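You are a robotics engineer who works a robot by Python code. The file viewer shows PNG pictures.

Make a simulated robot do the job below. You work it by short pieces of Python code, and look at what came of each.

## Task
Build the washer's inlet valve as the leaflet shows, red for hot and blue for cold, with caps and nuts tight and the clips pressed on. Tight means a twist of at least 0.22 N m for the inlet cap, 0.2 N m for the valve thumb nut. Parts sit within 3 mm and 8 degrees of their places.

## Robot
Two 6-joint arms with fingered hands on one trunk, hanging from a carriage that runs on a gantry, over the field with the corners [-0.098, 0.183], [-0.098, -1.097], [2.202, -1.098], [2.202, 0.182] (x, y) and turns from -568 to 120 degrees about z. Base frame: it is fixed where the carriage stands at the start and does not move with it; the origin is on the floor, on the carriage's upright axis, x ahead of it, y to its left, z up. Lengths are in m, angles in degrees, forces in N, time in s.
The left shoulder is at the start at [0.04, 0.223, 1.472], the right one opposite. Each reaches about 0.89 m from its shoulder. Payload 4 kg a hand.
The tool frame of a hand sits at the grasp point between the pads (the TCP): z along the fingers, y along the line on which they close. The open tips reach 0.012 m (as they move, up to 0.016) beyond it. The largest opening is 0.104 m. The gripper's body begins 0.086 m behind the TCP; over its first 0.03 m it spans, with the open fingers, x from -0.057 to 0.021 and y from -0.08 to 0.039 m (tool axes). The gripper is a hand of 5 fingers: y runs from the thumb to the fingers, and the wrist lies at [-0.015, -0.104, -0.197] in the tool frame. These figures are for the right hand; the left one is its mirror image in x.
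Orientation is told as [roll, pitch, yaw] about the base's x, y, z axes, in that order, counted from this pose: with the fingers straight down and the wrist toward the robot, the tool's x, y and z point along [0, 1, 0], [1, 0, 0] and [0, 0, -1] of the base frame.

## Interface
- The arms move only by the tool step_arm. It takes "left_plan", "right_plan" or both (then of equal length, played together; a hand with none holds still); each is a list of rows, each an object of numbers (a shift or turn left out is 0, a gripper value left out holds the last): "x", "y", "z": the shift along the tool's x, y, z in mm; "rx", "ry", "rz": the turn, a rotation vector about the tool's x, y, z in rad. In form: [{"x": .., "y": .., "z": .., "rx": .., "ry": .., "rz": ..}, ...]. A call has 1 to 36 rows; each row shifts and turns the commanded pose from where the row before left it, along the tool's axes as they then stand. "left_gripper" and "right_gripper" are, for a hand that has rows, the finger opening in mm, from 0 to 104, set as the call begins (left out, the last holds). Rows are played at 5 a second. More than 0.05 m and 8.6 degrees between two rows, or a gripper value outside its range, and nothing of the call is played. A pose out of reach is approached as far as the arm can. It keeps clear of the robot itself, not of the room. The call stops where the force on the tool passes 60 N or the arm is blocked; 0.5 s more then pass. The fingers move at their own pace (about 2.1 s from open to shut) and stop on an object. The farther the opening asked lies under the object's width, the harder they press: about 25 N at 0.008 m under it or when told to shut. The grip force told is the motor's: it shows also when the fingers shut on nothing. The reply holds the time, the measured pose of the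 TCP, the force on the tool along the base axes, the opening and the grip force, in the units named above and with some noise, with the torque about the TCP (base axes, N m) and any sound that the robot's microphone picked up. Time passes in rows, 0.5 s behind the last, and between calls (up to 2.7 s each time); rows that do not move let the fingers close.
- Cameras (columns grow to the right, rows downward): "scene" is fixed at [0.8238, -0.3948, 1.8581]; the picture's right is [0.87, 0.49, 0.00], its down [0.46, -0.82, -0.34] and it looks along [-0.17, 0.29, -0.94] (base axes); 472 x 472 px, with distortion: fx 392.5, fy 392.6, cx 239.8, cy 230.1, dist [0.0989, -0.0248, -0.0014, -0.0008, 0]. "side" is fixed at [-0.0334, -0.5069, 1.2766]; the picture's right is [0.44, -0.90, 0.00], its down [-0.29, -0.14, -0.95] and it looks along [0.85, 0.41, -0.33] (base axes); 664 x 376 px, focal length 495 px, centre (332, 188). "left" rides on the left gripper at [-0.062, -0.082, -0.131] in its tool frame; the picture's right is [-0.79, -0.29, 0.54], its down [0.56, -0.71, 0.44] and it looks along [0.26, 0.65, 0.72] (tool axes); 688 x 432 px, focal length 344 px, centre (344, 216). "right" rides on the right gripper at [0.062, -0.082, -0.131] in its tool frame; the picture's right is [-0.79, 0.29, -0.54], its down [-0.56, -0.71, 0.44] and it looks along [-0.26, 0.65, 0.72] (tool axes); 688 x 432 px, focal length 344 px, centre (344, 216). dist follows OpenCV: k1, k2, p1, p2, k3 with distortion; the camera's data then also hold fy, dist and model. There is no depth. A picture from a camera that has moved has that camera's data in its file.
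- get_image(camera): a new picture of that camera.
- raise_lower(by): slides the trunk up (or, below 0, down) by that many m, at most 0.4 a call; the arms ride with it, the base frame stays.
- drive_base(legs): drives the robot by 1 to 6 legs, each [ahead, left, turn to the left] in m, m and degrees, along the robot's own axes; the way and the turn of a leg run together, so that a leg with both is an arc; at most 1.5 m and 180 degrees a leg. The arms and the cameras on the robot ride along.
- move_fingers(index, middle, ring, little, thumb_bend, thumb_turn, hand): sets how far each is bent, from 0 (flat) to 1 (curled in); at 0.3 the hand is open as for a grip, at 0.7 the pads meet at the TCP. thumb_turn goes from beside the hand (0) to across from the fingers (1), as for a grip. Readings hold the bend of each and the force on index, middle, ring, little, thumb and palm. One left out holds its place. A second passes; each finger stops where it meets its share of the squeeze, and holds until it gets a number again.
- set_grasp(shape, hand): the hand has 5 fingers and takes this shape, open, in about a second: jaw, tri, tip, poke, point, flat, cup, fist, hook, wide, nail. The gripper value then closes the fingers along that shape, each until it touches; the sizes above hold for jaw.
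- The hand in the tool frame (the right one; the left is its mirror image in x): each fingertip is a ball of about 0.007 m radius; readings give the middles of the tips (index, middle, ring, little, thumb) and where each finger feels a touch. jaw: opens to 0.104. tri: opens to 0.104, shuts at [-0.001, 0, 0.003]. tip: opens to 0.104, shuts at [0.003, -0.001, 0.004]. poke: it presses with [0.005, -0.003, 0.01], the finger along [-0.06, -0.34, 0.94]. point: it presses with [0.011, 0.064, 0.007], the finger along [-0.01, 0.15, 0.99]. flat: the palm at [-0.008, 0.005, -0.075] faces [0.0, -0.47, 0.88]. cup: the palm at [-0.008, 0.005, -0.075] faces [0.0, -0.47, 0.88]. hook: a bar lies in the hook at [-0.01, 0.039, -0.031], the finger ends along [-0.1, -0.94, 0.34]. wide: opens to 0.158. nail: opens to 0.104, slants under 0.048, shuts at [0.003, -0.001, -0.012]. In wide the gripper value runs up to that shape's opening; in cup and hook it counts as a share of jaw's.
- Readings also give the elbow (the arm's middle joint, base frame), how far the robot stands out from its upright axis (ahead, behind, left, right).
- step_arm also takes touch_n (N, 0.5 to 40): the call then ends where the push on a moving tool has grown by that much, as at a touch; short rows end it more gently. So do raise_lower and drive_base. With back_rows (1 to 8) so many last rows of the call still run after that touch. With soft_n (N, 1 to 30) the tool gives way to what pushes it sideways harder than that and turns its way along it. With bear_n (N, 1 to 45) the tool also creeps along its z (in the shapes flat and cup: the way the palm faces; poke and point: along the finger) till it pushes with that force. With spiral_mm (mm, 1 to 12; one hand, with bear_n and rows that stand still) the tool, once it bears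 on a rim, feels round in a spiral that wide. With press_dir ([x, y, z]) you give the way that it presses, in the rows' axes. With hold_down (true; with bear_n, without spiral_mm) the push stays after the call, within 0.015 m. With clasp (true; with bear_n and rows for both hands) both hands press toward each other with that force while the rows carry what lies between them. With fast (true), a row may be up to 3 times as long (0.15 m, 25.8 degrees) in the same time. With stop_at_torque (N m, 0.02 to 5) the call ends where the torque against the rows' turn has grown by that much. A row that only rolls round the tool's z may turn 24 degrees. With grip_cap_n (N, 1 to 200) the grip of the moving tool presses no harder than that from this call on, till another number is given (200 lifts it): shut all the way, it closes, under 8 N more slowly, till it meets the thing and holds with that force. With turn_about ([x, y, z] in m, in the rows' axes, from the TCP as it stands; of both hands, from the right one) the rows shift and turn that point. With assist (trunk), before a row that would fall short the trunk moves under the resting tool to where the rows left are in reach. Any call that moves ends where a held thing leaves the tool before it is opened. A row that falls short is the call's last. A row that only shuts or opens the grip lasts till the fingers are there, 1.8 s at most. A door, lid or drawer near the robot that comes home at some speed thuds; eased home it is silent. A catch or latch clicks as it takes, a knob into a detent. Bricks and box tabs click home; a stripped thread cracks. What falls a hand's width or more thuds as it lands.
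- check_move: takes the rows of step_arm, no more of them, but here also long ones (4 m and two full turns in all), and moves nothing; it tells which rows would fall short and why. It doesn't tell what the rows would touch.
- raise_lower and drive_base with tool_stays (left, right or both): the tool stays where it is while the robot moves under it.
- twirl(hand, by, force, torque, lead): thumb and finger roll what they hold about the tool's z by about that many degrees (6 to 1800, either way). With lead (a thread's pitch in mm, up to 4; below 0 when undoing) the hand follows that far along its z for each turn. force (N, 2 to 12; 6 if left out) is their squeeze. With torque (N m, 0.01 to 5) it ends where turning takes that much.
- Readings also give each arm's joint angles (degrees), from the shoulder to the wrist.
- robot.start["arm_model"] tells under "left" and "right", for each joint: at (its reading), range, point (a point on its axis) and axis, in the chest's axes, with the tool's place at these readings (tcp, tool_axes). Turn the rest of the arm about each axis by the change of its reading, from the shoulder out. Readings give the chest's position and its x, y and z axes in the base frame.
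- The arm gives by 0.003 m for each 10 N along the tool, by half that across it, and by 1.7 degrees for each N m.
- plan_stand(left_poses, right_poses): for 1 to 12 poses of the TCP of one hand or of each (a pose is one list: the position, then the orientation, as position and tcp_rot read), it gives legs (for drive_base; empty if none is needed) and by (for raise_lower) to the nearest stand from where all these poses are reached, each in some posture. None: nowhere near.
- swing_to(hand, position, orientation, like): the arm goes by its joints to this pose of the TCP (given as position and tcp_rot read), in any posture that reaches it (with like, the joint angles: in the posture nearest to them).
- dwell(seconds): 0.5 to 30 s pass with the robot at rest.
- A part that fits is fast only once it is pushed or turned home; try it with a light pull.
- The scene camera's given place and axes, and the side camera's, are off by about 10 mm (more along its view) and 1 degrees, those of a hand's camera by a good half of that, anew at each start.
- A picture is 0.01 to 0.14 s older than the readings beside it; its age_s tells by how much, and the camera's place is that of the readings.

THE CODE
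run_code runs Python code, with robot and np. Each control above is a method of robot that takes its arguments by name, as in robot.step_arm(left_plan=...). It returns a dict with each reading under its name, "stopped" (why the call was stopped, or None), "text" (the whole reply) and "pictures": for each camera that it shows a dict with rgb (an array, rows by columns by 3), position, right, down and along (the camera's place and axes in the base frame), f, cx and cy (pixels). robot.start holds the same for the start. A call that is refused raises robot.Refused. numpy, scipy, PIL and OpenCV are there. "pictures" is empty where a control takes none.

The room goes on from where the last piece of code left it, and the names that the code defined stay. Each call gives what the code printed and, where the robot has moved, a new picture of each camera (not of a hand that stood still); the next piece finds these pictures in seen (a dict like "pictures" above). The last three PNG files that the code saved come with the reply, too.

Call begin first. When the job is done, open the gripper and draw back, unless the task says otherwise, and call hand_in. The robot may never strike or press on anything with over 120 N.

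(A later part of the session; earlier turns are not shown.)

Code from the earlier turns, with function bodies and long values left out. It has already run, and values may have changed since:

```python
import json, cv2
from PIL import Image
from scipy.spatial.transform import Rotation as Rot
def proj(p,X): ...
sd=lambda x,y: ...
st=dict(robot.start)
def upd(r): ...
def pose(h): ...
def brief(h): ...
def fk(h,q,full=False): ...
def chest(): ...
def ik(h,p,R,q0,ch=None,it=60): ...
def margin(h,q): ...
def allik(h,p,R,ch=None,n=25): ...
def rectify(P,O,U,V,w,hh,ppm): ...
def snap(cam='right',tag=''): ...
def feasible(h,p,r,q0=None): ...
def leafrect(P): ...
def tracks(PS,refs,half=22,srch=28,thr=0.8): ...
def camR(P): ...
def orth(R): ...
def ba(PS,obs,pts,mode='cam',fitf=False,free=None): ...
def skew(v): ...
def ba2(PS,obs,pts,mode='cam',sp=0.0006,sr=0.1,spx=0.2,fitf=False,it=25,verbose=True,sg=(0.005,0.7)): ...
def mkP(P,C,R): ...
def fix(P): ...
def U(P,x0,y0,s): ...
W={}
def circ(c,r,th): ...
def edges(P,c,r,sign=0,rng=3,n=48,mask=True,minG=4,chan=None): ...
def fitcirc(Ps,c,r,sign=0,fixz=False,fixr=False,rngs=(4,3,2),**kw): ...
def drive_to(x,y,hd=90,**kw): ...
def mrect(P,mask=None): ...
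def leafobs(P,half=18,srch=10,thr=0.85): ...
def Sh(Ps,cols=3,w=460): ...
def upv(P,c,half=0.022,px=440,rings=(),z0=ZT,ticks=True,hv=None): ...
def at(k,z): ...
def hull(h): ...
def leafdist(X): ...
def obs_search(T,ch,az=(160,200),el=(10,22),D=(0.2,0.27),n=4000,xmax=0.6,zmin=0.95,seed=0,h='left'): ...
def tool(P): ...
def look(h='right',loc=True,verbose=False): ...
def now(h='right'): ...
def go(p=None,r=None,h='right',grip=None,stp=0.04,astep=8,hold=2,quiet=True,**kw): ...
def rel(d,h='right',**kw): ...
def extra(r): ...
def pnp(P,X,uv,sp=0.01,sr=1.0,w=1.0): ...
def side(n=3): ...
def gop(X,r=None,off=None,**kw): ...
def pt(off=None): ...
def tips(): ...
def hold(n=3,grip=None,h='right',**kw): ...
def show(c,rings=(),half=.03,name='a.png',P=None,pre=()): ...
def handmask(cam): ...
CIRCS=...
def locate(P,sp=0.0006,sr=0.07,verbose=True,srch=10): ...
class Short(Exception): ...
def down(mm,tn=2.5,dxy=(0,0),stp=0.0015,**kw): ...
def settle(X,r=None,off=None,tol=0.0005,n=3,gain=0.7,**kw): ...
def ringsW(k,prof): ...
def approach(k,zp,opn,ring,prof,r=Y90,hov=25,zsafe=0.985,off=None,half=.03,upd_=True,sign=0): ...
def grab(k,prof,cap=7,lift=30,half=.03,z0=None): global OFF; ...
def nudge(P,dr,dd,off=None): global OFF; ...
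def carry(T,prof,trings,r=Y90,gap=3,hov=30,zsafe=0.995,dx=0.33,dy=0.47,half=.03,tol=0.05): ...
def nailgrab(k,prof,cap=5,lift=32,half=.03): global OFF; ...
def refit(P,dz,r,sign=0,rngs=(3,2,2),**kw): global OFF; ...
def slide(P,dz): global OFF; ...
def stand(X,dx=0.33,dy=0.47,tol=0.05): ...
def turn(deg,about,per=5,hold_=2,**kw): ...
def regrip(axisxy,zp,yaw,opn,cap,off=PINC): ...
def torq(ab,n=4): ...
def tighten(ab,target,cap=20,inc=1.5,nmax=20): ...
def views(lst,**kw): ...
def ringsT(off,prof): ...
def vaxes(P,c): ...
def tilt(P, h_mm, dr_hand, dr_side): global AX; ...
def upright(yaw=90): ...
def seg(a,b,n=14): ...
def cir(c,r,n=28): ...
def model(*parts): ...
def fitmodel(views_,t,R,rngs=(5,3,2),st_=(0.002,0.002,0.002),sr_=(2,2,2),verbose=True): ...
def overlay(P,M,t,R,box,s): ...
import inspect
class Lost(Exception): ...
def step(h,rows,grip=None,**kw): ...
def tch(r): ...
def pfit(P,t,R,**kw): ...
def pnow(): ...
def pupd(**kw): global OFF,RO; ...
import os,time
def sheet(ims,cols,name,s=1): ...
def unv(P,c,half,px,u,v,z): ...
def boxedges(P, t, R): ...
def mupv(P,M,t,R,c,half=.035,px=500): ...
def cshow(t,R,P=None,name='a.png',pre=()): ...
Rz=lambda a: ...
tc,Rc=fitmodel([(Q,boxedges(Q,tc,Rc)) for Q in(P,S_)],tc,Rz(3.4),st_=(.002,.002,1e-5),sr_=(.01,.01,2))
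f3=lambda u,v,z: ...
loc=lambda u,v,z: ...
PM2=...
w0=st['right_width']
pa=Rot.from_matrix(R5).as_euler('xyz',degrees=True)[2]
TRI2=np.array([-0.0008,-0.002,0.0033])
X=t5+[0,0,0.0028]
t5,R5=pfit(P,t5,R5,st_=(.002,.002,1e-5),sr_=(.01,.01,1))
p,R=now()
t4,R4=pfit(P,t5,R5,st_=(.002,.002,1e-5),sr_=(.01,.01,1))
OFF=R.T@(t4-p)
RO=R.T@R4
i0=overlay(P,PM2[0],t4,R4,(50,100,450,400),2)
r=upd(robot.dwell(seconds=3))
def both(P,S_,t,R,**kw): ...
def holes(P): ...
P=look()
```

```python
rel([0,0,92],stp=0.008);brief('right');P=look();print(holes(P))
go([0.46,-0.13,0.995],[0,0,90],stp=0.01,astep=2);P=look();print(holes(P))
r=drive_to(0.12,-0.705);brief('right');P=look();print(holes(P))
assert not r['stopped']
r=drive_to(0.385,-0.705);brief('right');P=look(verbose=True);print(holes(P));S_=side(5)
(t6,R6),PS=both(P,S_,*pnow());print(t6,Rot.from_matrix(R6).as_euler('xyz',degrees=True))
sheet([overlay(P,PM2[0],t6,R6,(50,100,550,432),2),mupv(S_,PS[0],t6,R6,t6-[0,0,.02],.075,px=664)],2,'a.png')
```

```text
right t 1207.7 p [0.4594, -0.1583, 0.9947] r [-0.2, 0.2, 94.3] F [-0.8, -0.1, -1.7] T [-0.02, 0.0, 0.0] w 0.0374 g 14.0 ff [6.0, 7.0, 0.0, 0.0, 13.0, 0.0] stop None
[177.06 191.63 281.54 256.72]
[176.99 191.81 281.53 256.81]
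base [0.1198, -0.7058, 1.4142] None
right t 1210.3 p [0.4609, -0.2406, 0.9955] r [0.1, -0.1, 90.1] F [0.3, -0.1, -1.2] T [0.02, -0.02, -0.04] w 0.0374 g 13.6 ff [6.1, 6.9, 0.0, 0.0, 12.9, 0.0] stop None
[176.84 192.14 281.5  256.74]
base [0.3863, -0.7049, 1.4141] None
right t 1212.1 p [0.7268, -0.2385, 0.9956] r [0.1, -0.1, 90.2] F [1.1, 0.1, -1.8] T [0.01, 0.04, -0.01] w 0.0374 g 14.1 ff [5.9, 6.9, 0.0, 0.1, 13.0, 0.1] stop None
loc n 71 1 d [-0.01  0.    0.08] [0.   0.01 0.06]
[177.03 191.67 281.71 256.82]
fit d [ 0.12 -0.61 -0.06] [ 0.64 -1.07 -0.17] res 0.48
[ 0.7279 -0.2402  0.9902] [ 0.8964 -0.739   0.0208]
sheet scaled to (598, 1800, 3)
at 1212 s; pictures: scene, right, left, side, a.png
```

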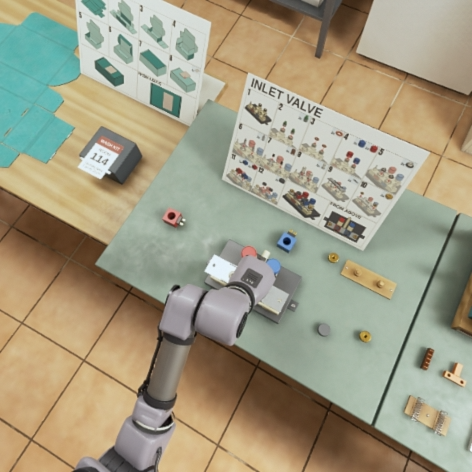

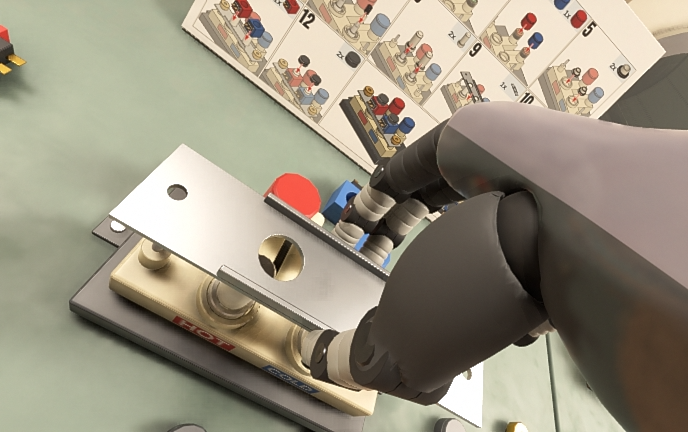

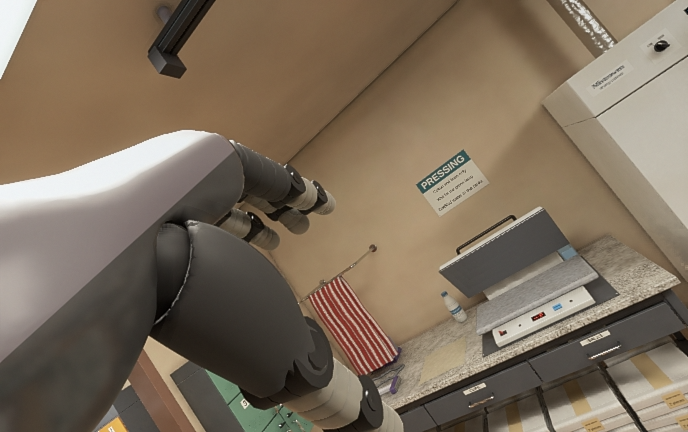

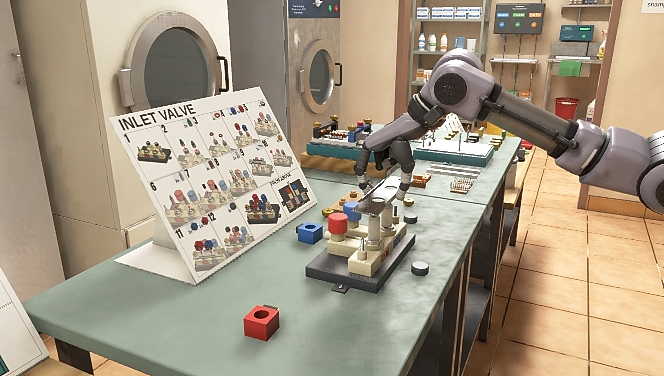

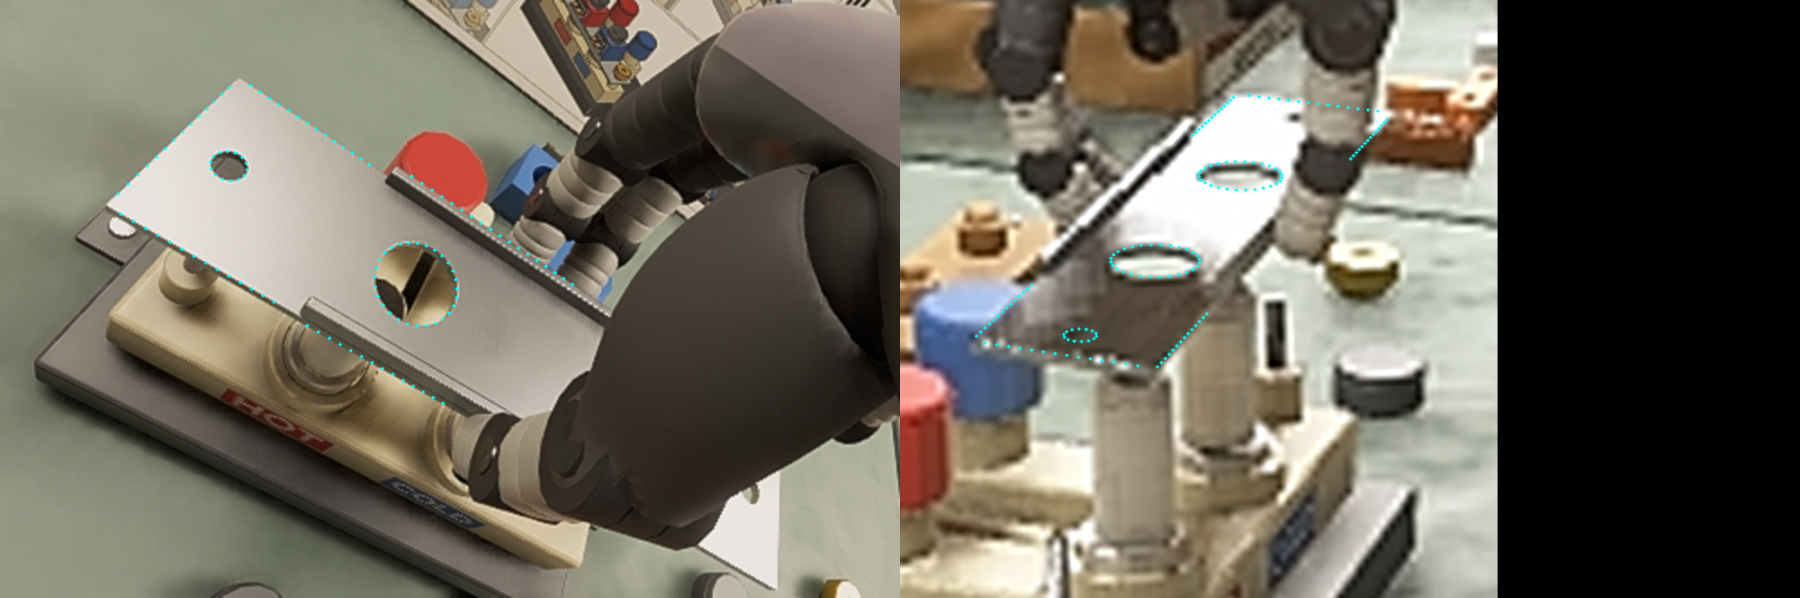

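```python
CIRCS0=dict(CIRCS)
for k in('seatL','seatR'): CIRCS.pop(k,None)
PM2=model(PM2,seg([94,-21.9,2],[94,-2,2],8),seg([76,-21.9,1],[94,-21.9,1],8))
def pboth(**kw):
    global OFF,RO,P,S_
    P=look();S_=side(4);(t,R),_=both(P,S_,*pnow(),**kw);p,Rt=now();OFF=Rt.T@(t-p);RO=Rt.T@R
    print('plate',t.round(4),Rot.from_matrix(R).as_euler('xyz',degrees=True).round(2),'OFF',(OFF*1000).round(2));return t,R
pboth()
T=np.array([0.7270,-0.2345,0.972])
gop(T,RO.T,OFF,stp=0.005,touch_n=2);pboth()
T[2]=0.9655;gop(T,RO.T,OFF,stp=0.004,touch_n=2);settle(T,RO.T,OFF,n=3,tol=0.0004);t,R=pboth()
TB=model(*[cir([(W[k][0]-t[0])*1000,(W[k][1]-t[1])*1000,(z-t[2])*1000],r) for k in('ttL','ttR') for z,r in((0.9615,8.3),)])
sheet([overlay(P,np.r_[PM2[0],TB[0]],t,R,(150,150,400,380),3),mupv(S_,PS[0],t,R,t-[0,0,.01],.06,px=690)],2,'a.png')
```

```text
fit d [ 0.13 -0.47  0.01] [ 0.4  -1.08 -0.01] res 0.48
plate [ 0.7278 -0.2401  0.9904] [ 0.65 -0.75  0.15] OFF [-1.08 -1.67  5.42]
fit d [0.03 0.03 0.04] [ 0.13 -0.17  0.01] res 0.48
plate [ 0.7251 -0.2341  0.971 ] [ 0.24 -0.05  0.16] OFF [-1.1  -1.64  5.38]
settled err mm [ 0.08  0.6  -0.51] rpy [ 1.02  0.37 90.26]
fit d [-0.06  0.19 -0.29] [-0.44  1.52  0.24] res 0.47
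plate [ 0.727  -0.2337  0.9647] [-0.19  1.47  0.38] OFF [-1.05 -1.45  5.67]
at 1217 s; pictures: scene, right, side, a.png
```

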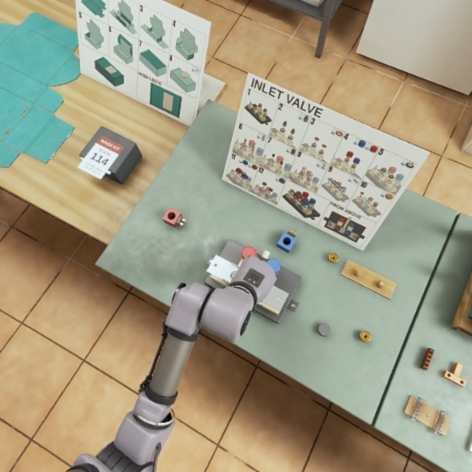

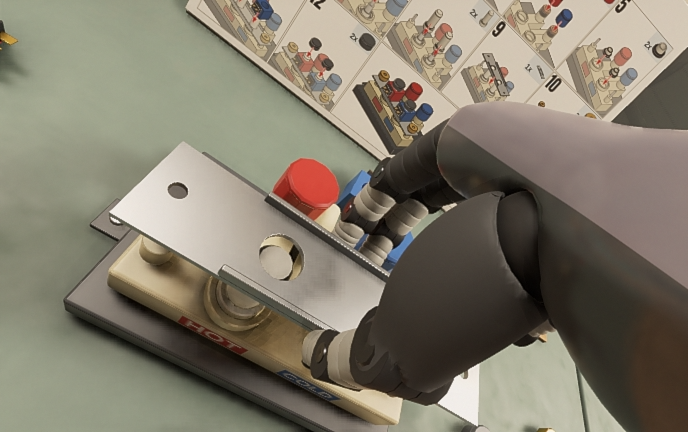

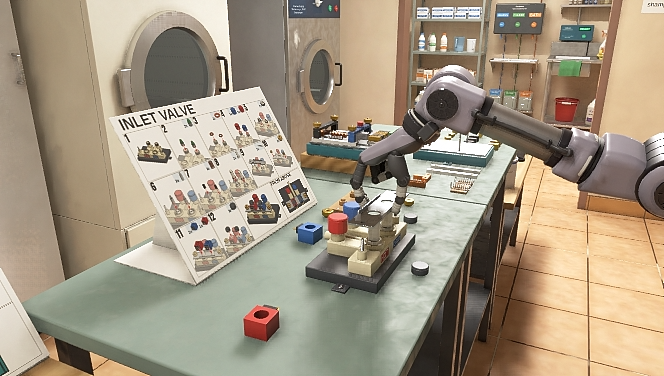

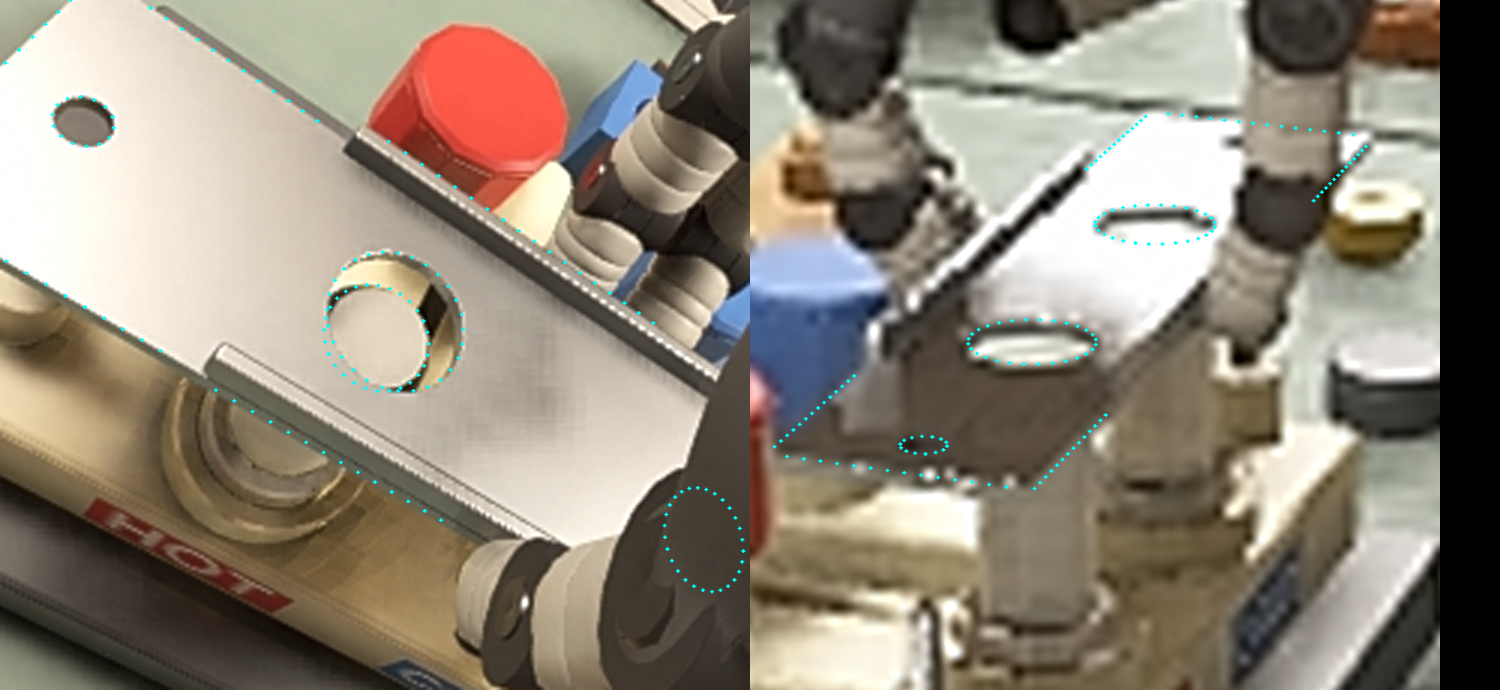

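```python
T=np.array([0.7269,-0.2347,0.9655]);gop(T,RO.T,OFF,stp=0.004);settle(T,None,OFF,n=2,tol=0.0004);t,R=pboth()
e=(T-t)*1000
r=down(9,2.2,dxy=e[:2]*0.7);brief('right');t,R=pboth()
i0=overlay(P,PM2[0],t,R,(150,150,400,380),2)
if not r['stopped']:
    e=(T-t)*1000;r=down((t[2]-0.9435)*1000,2.2,dxy=e[:2]*0.7);brief('right');t,R=pboth()
TB=model(*[cir([(W[k][0]-t[0])*1000,(W[k][1]-t[1])*1000,(z-t[2])*1000],r_) for k,z,r_ in(('ttL',0.9615,8.3),('studL',0.940,2.6))])
sheet([i0,overlay(P,np.r_[PM2[0],TB[0]@R],t,R,(150,150,400,380),3),mupv(S_,PS[0],t,R,t-[0,0,.01],.06,px=600)],3,'a.png')
```

```text
settled err mm [-0.5   0.24 -0.68] rpy [-0.35  0.76 89.76]
fit d [-0.48 -0.22  0.09] [ 0.02 -0.03 -1.21] res 0.5
plate [ 0.7259 -0.2347  0.9649] [-0.56  0.07 -1.32] OFF [-0.57 -1.67  5.58]
right t 1220.6 p [0.7275, -0.2331, 0.9616] r [-0.3, 0.7, 89.8] F [-0.4, 0.4, -0.8] T [-0.01, 0.0, -0.01] w 0.037 g 14.4 ff [6.2, 6.4, 0.1, 0.0, 12.5, 0.0] stop None
fit d [ 0.3  -0.04  0.17] [-0.25  0.03  0.54] res 0.48
plate [ 0.7271 -0.2345  0.9561] [-0.69  0.13 -0.73] OFF [-0.87 -1.72  5.42]
right t 1222.9 p [0.7271, -0.233, 0.9476] r [-0.3, 0.7, 89.8] F [-0.2, 0.3, -1.7] T [-0.03, -0.01, -0.01] w 0.037 g 13.9 ff [6.3, 6.4, 0.0, 0.0, 12.6, 0.0] stop None
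fit d [ 0.22 -0.14 -0.08] [ 0.51 -0.03  0.42] res 0.5
plate [ 0.7274 -0.2349  0.9432] [-0.2   0.1  -0.31] OFF [-1.08 -1.85  5.5 ]
sheet scaled to (621, 2025, 3)
at 1223 s; pictures: scene, right, side
```

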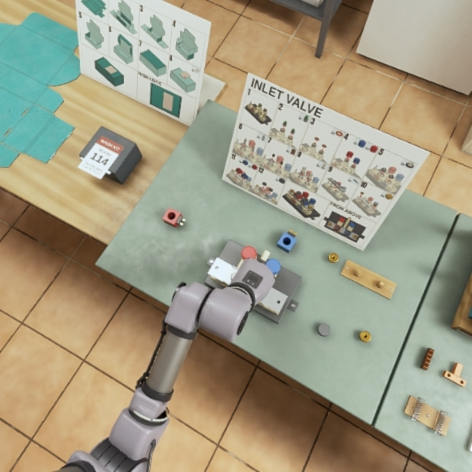

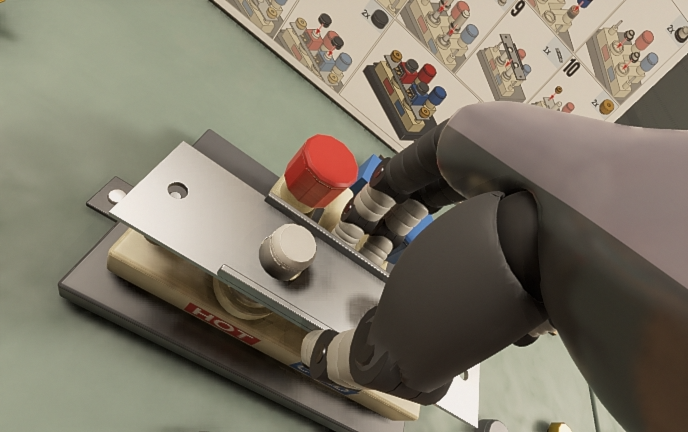

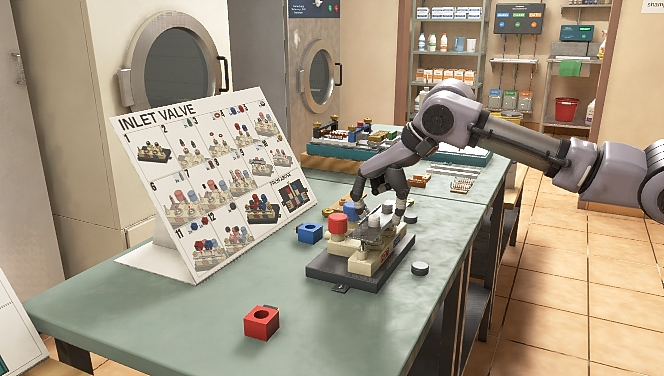

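```python
def sheet(ims,cols,name,s=1):
    ims=[cv2.resize(i,None,fx=s,fy=s,interpolation=cv2.INTER_CUBIC if s>1 else cv2.INTER_AREA) if s!=1 else i for i in ims]
    H=max(i.shape[0] for i in ims);cols=min(cols,len(ims));rows=[np.concatenate([np.pad(i,((0,H-i.shape[0]),(0,0),(0,0))) for i in ims[k:k+cols]],1) for k in range(0,len(ims),cols)]
    W_=max(r.shape[1] for r in rows);out=np.concatenate([np.pad(r,((0,0),(0,W_-r.shape[1]),(0,0))) for r in rows],0)
    Image.fromarray(out).save(name)
    while os.path.getsize(name)>900000 or max(out.shape)>1900:
        out=cv2.resize(out,None,fx=.9,fy=.9,interpolation=cv2.INTER_AREA);Image.fromarray(out).save(name);print('sheet scaled to',out.shape)
r=down(7,2.0,dxy=(-0.1,0.5),stp=0.001);brief('right');t,R=pboth()
sheet([overlay(P,PM2[0],t,R,(150,150,400,380),2),cv2.resize(P['rgb'][340:432,420:520],None,fx=5,fy=5,interpolation=cv2.INTER_CUBIC),mupv(S_,PS[0],t,R,t-[0,0,.01],.06,px=600)],3,'a.png')
```

```text
right t 1224.7 p [0.7261, -0.2323, 0.9415] r [-0.3, 0.7, 89.8] F [0.1, -0.3, -2.1] T [0.02, 0.0, 0.01] w 0.037 g 13.9 ff [6.3, 6.4, 0.1, 0.0, 12.5, 0.0] stop None
fit d [-0.04  0.01 -0.06] [-0.09 -0.02 -0.03] res 0.54
plate [ 0.7274 -0.2343  0.9361] [-0.27  0.08 -0.35] OFF [-1.05 -1.84  5.56]
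at 1225 s; pictures: scene, right, side, a.png
```

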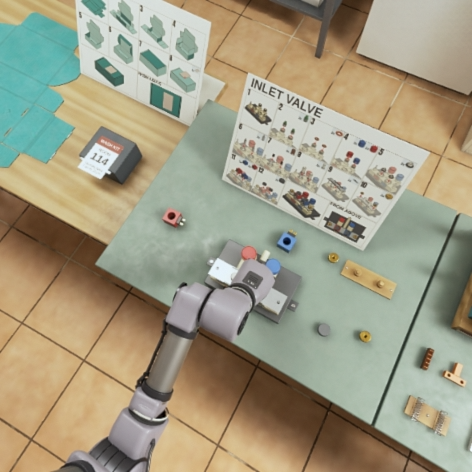

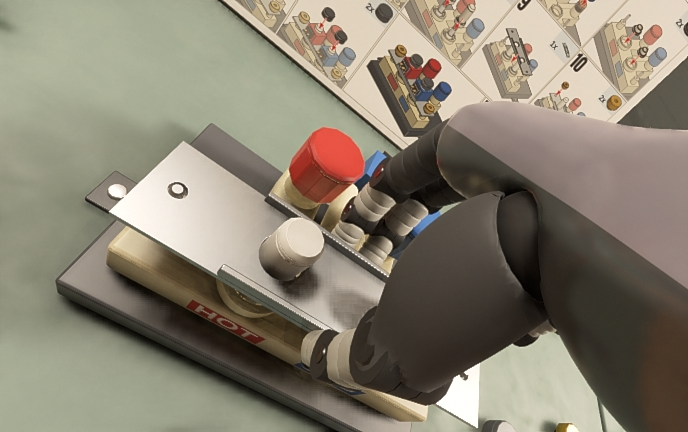

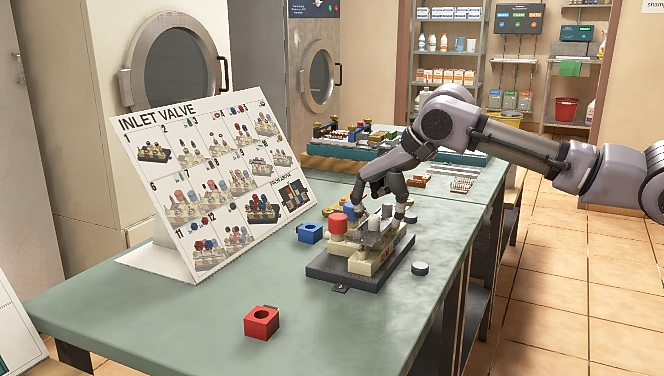

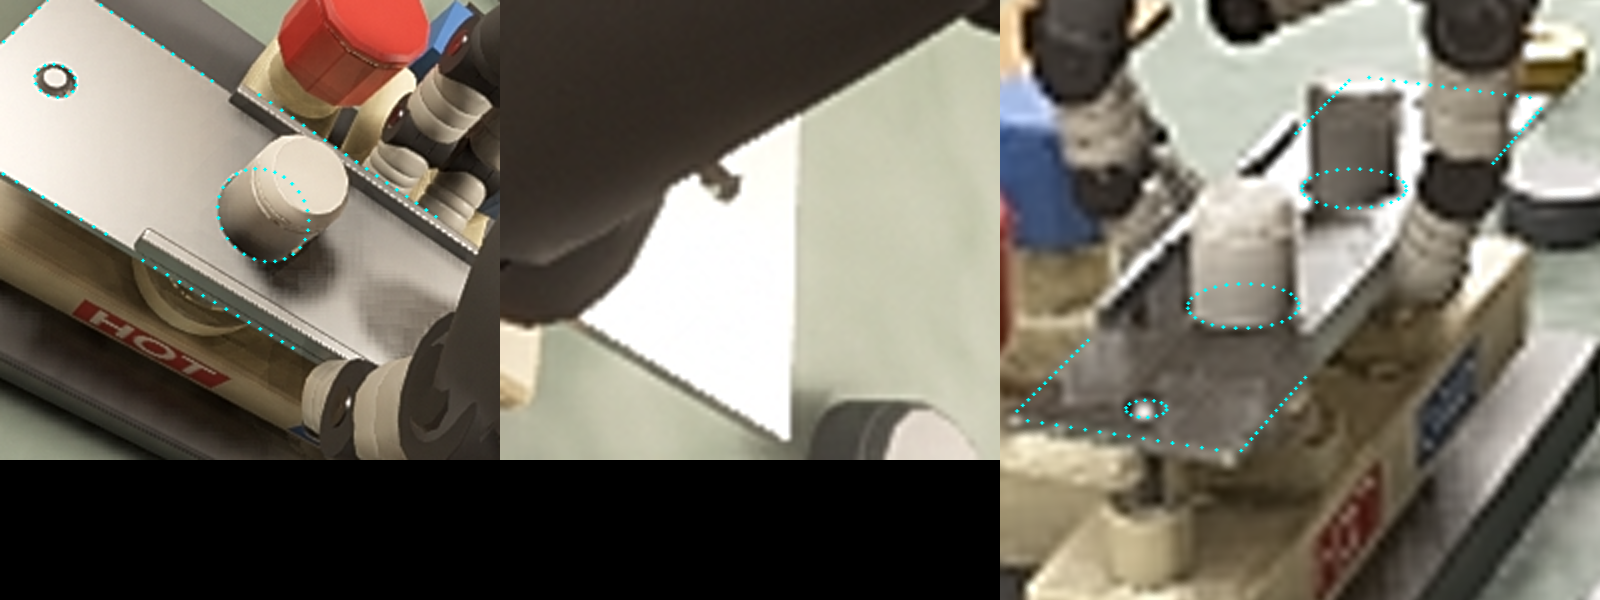

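```python
r=down(20,2.5,stp=0.0015);brief('right');t,R=pboth();r=upd(robot.dwell(seconds=1));brief('right');print(tch(r))
sheet([overlay(P,PM2[0],t,R,(80,110,480,410),2),mupv(S_,PS[0],t,R,t-[0,0,.0],.06,px=600)],3,'a.png')
```

```text
right t 1227.9 p [0.7267, -0.2323, 0.9263] r [-0.3, 0.8, 89.8] F [0.3, 0.0, -1.5] T [0.0, 0.01, 0.04] w 0.0375 g 14.4 ff [6.0, 7.0, 0.4, 0.0, 13.2, 0.0] stop stopped in row 13 (right hand): the force on the tool changed by as much as was asked; the commanded pose now lies on the row's line, as far along as the tool got
right t 1227.9 p [0.7267, -0.2323, 0.9263] r [-0.3, 0.8, 89.8] F [0.3, 0.0, -1.5] T [0.0, 0.01, 0.04] w 0.0375 g 14.4 ff [6.0, 7.0, 0.4, 0.0, 13.2, 0.0] stop stopped in row 13 (right hand): the force on the tool changed by as much as was asked; the commanded pose now lies on the row's line, as far along as the tool got
fit d [-0.04 -0.09  0.16] [ 0.52 -0.82 -0.07] res 0.53
plate [ 0.7275 -0.234   0.9217] [ 0.14 -0.75 -0.42] OFF [-1.01 -1.93  5.4 ]
right t 1228.9 p [0.7267, -0.2322, 0.9264] r [-0.4, 0.7, 89.9] F [-0.4, 0.4, -2.2] T [0.0, -0.01, -0.01] w 0.0375 g 14.2 ff [5.9, 7.0, 0.1, 0.0, 13.3, 0.0] stop None
['right_touch: [[0.0074, 0.0196, 0.0038], [-0.0102, 0.0204, 0.0025], -, -, [0.0, -0.0238, 0.0029]]']
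at 1229 s; pictures: scene, right, side, a.png
```

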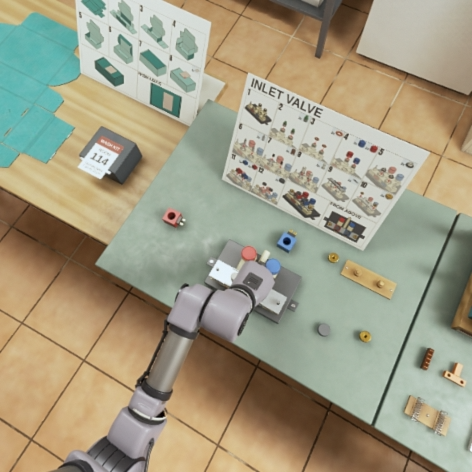

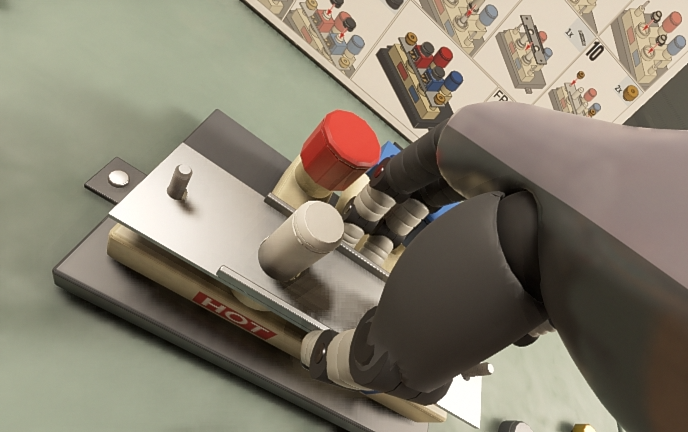

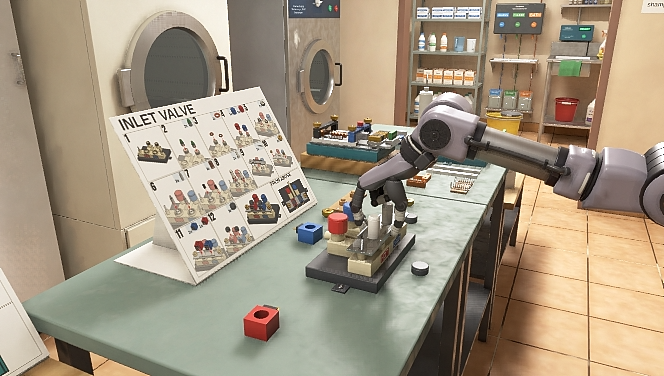

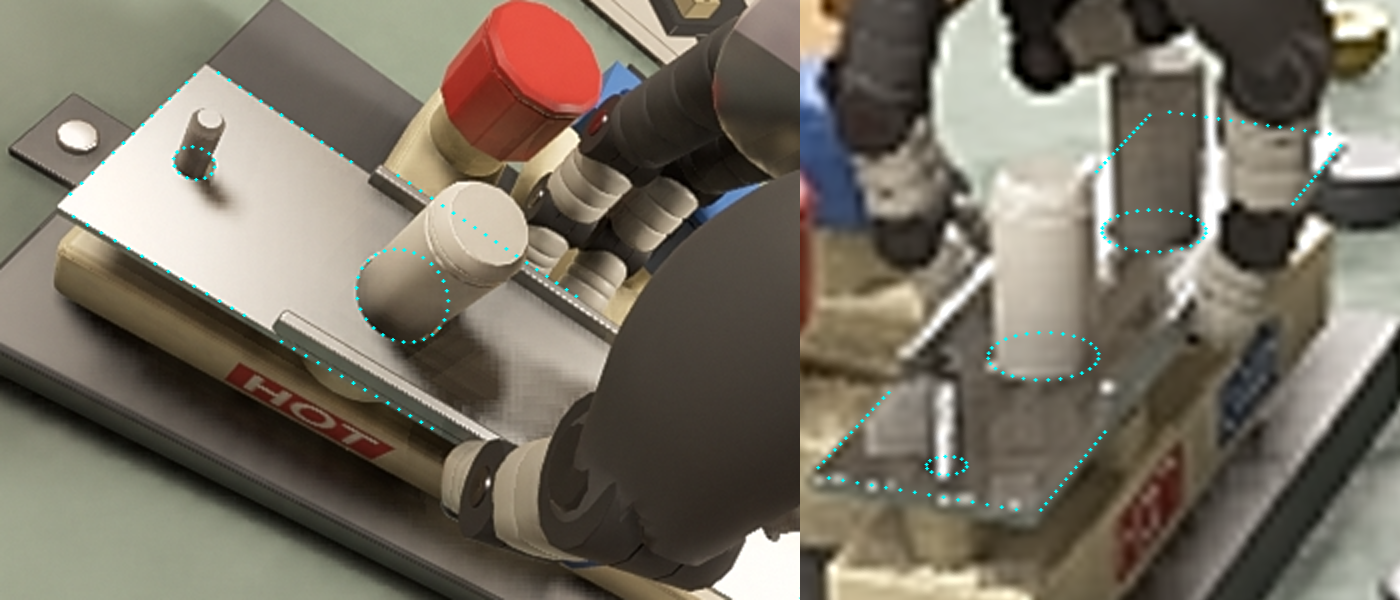

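```python
r=hold(4,48);brief('right');print(tch(r))
r=rel([0,0,20],stp=0.004,touch_n=3);r=rel([0,0,40],stp=0.01,touch_n=3);brief('right')
P=look();S_=side(5)
t7=np.array([0.7273,-0.2342,0.9193])
(t7,R7),_=both(P,S_,t7,np.eye(3));print(t7,Rot.from_matrix(R7).as_euler('xyz',degrees=True))
sheet([overlay(P,PM2[0],t7,R7,(80,132,480,432),2),mupv(S_,PS[0],t7,R7,t7,.06,px=600)],3,'a.png')
```

```text
right t 1230.8 p [0.7279, -0.2307, 0.9288] r [-0.7, 0.5, 89.8] F [-1.2, -0.9, 4.9] T [0.04, -0.17, 0.01] w 0.048 g 0.1 ff [0.0, 0.0, 5.1, 0.0, 0.0, 0.1] stop None
['right_touch: [-, -, [-0.028, 0.0031, -0.0317], -, -]']
right t 1234.8 p [0.727, -0.2312, 0.9855] r [-0.3, 0.7, 89.8] F [-0.6, -0.2, 0.2] T [0.0, -0.02, 0.0] w 0.048 g 0.0 ff [0.0, 0.2, 0.0, 0.0, 0.0, 0.0] stop None
fit d [0.49 0.12 1.61] [ 0.65 -0.15 -0.07] res 0.49
[ 0.7278 -0.2341  0.9209] [ 0.6478 -0.1544 -0.069 ]
at 1235 s; pictures: scene, right, side, a.png
```

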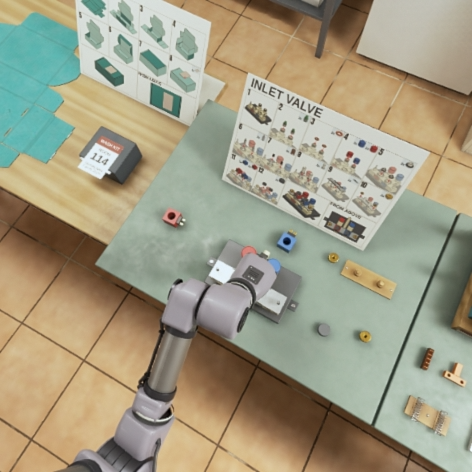

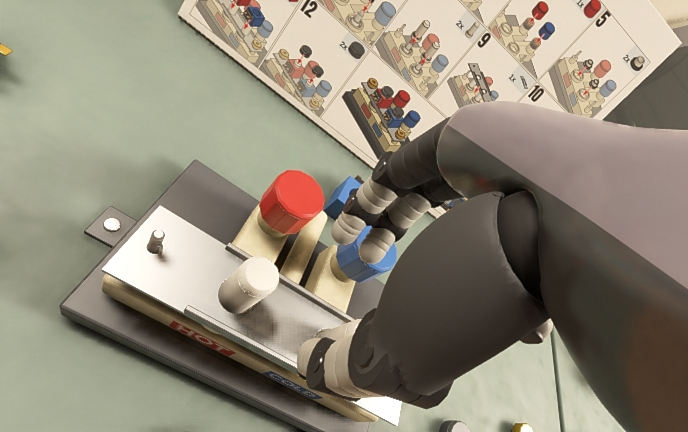

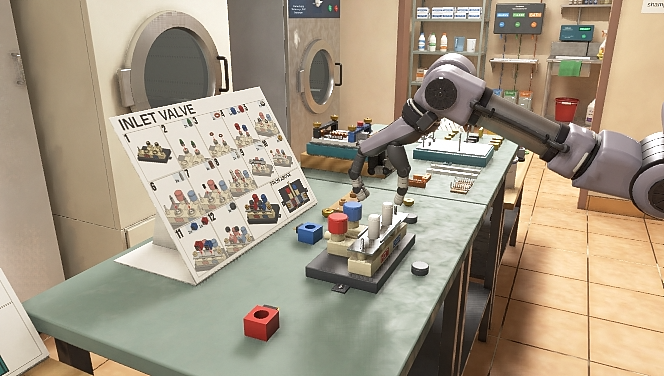

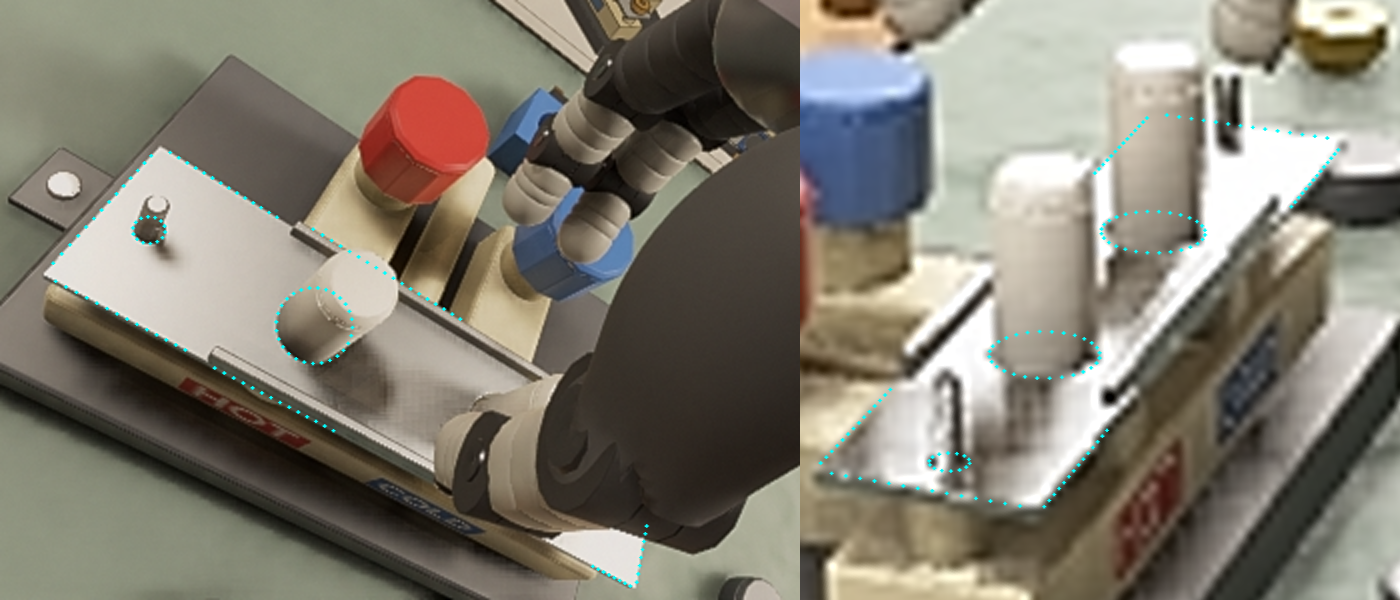

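```python
rel([0,0,20],stp=0.02)
stand(W['nutA'],0.34,0.50)
robot.set_grasp(shape='tip',hand='right');hold(3,38);AX=np.array([0,0,-1.])
NUT=[(4,12.4),(14,12.4),(14,3.6)]
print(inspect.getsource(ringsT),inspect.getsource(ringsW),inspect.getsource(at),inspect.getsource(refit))
PN=np.array([0.0036,-0.0005,0.0036])
approach('nutA',9.5,38,(14,12.0),NUT,off=PN,zsafe=1.0)
```

```text
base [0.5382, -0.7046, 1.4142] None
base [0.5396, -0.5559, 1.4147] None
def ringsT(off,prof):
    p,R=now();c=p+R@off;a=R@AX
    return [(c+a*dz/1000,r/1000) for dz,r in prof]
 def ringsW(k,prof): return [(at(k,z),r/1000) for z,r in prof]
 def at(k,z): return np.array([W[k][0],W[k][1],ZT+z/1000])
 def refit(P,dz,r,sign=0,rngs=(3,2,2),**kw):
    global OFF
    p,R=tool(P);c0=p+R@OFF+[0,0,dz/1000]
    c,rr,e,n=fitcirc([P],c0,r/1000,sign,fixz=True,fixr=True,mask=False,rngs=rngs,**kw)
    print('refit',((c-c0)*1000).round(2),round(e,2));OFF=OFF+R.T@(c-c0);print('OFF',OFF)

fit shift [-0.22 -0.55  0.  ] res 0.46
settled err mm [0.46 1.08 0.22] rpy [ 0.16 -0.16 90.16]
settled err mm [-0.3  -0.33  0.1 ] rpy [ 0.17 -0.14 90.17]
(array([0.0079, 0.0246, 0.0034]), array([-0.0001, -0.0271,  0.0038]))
at 1250 s; pictures: scene, right, left, side, a.png
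```

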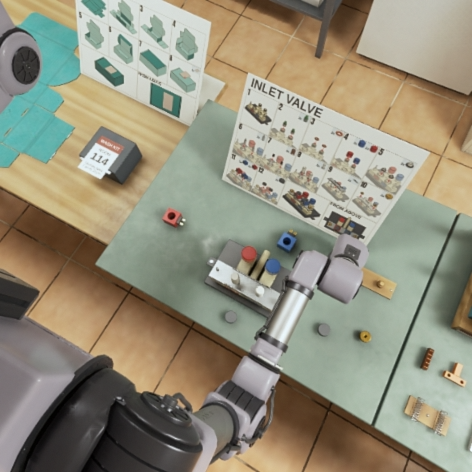

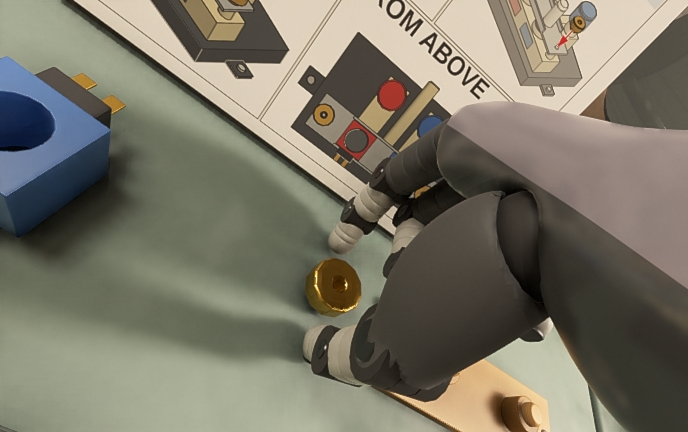

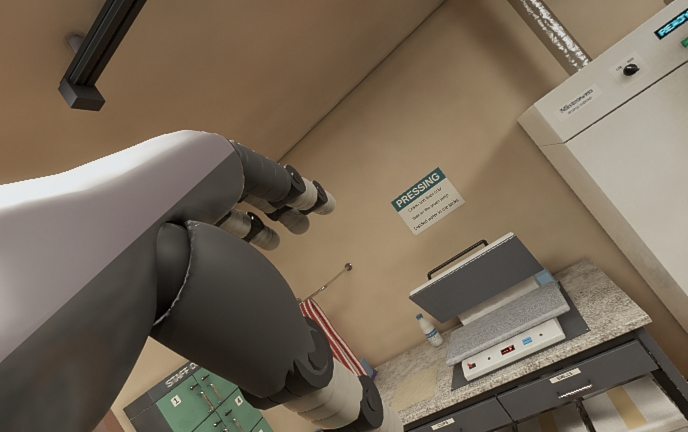

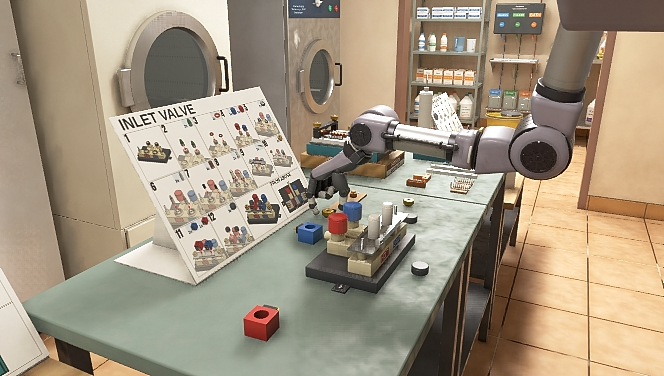

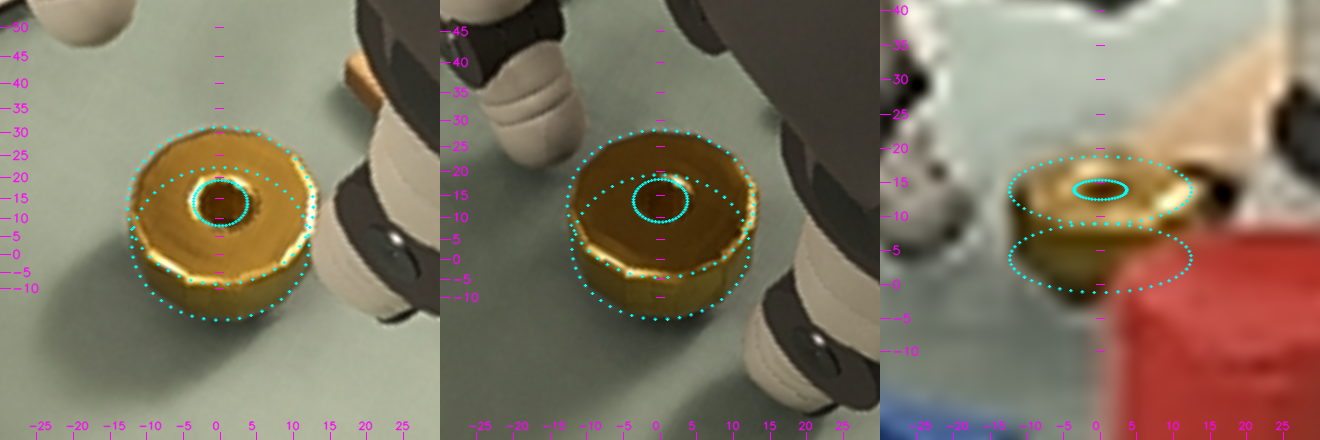

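```python
P=grab('nutA',NUT,cap=8,lift=30)
```

```text
right t 1251.7 p [0.8832, -0.0555, 0.8727] r [0.1, -0.1, 90.2] F [0.3, -1.1, 0.3] T [-0.02, 0.01, 0.01] w 0.0188 g 8.0 ff [7.0, 0.0, 0.1, 0.0, 7.1, 0.1] stop None
(array([0.0073, 0.0161, 0.0039]), array([-0.0012, -0.0167,  0.003 ])) ['right_touch: [[0.0057, 0.0119, 0.0037], -, -, -, [0.0022, -0.0117, 0.0032]]']
OFF [ 0.0033 -0.0002  0.0132]
right t 1253.3 p [0.8834, -0.0553, 0.9032] r [0.1, -0.1, 90.2] F [0.3, -0.4, 0.0] T [-0.03, -0.02, 0.01] w 0.0189 g 7.6 ff [7.3, 0.0, 0.0, 0.0, 7.3, 0.1] stop None
at 1253 s; pictures: scene, right, side, b.png
```

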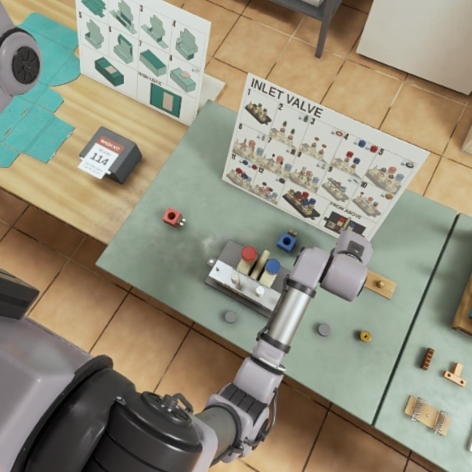

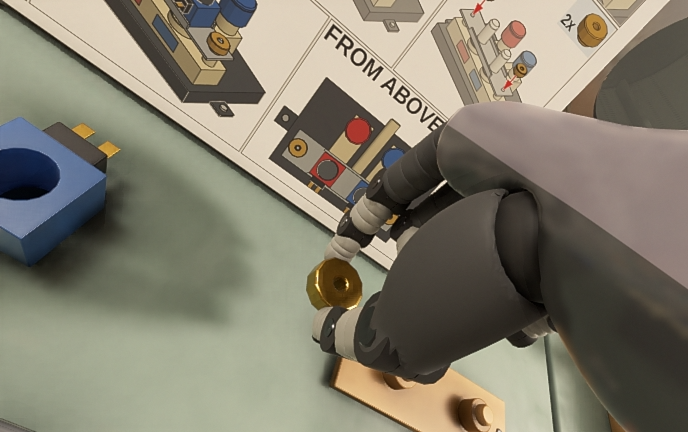

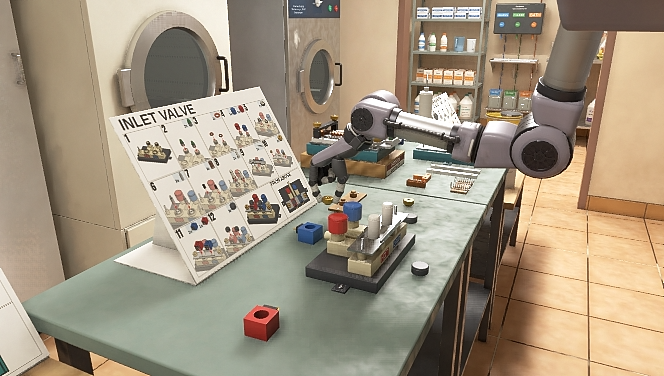

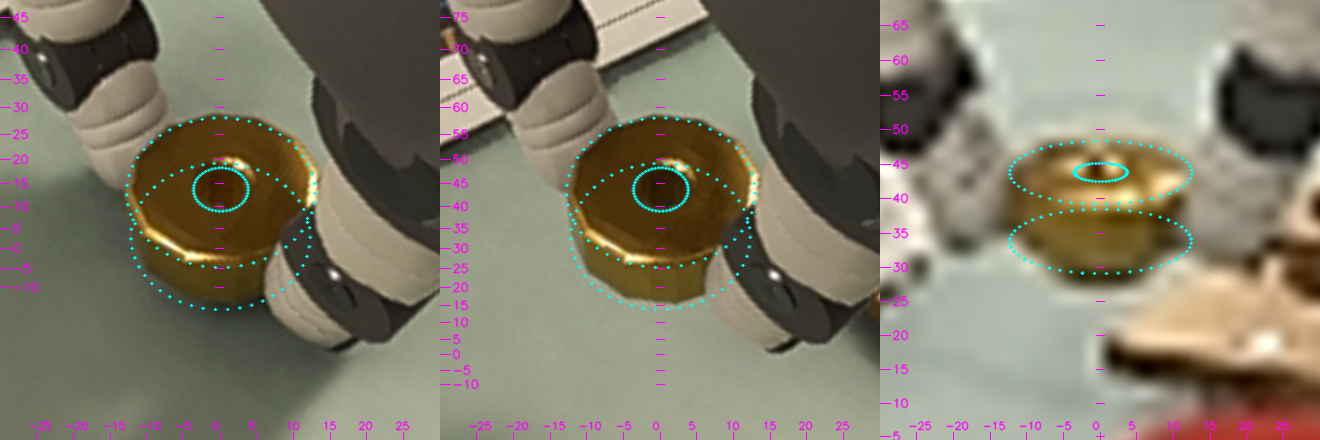

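```python
nudge(P,0.4,-0.4)
TS=np.array([0.8094,-0.2341,0.9401])
NUT=[(0,7),(4,12.4),(14,12.4),(14,3.6)]
rel([0,-30,40],stp=0.015)
P=carry(TS,NUT,[(TS,0.0026),(np.r_[TS[:2],0.9229],0.00375)],gap=3,hov=25,zsafe=1.0,dx=0.36,dy=0.50,half=.025)
```

```text
OFF [ 0.0027 -0.      0.0132]
base [0.5381, -0.7338, 1.414] None
base [0.4505, -0.7331, 1.415] None
loc n 54 0 d [0.05 0.66 0.2 ] [0.04 0.   0.  ]
settled err mm [-0.27  0.39  0.82] rpy [ 0.07 -0.26 90.09]
settled err mm [0.72 0.31 0.09] rpy [ 0.06 -0.23 90.1 ]
right t 1265.0 p [0.8123, -0.2342, 0.9559] r [0.1, -0.2, 90.1] F [0.0, -0.3, -0.3] T [0.0, -0.01, 0.0] w 0.0189 g 7.8 ff [7.4, 0.0, 0.1, 0.0, 7.5, 0.0] stop None
at 1265 s; pictures: scene, right, left, side, a.png
```

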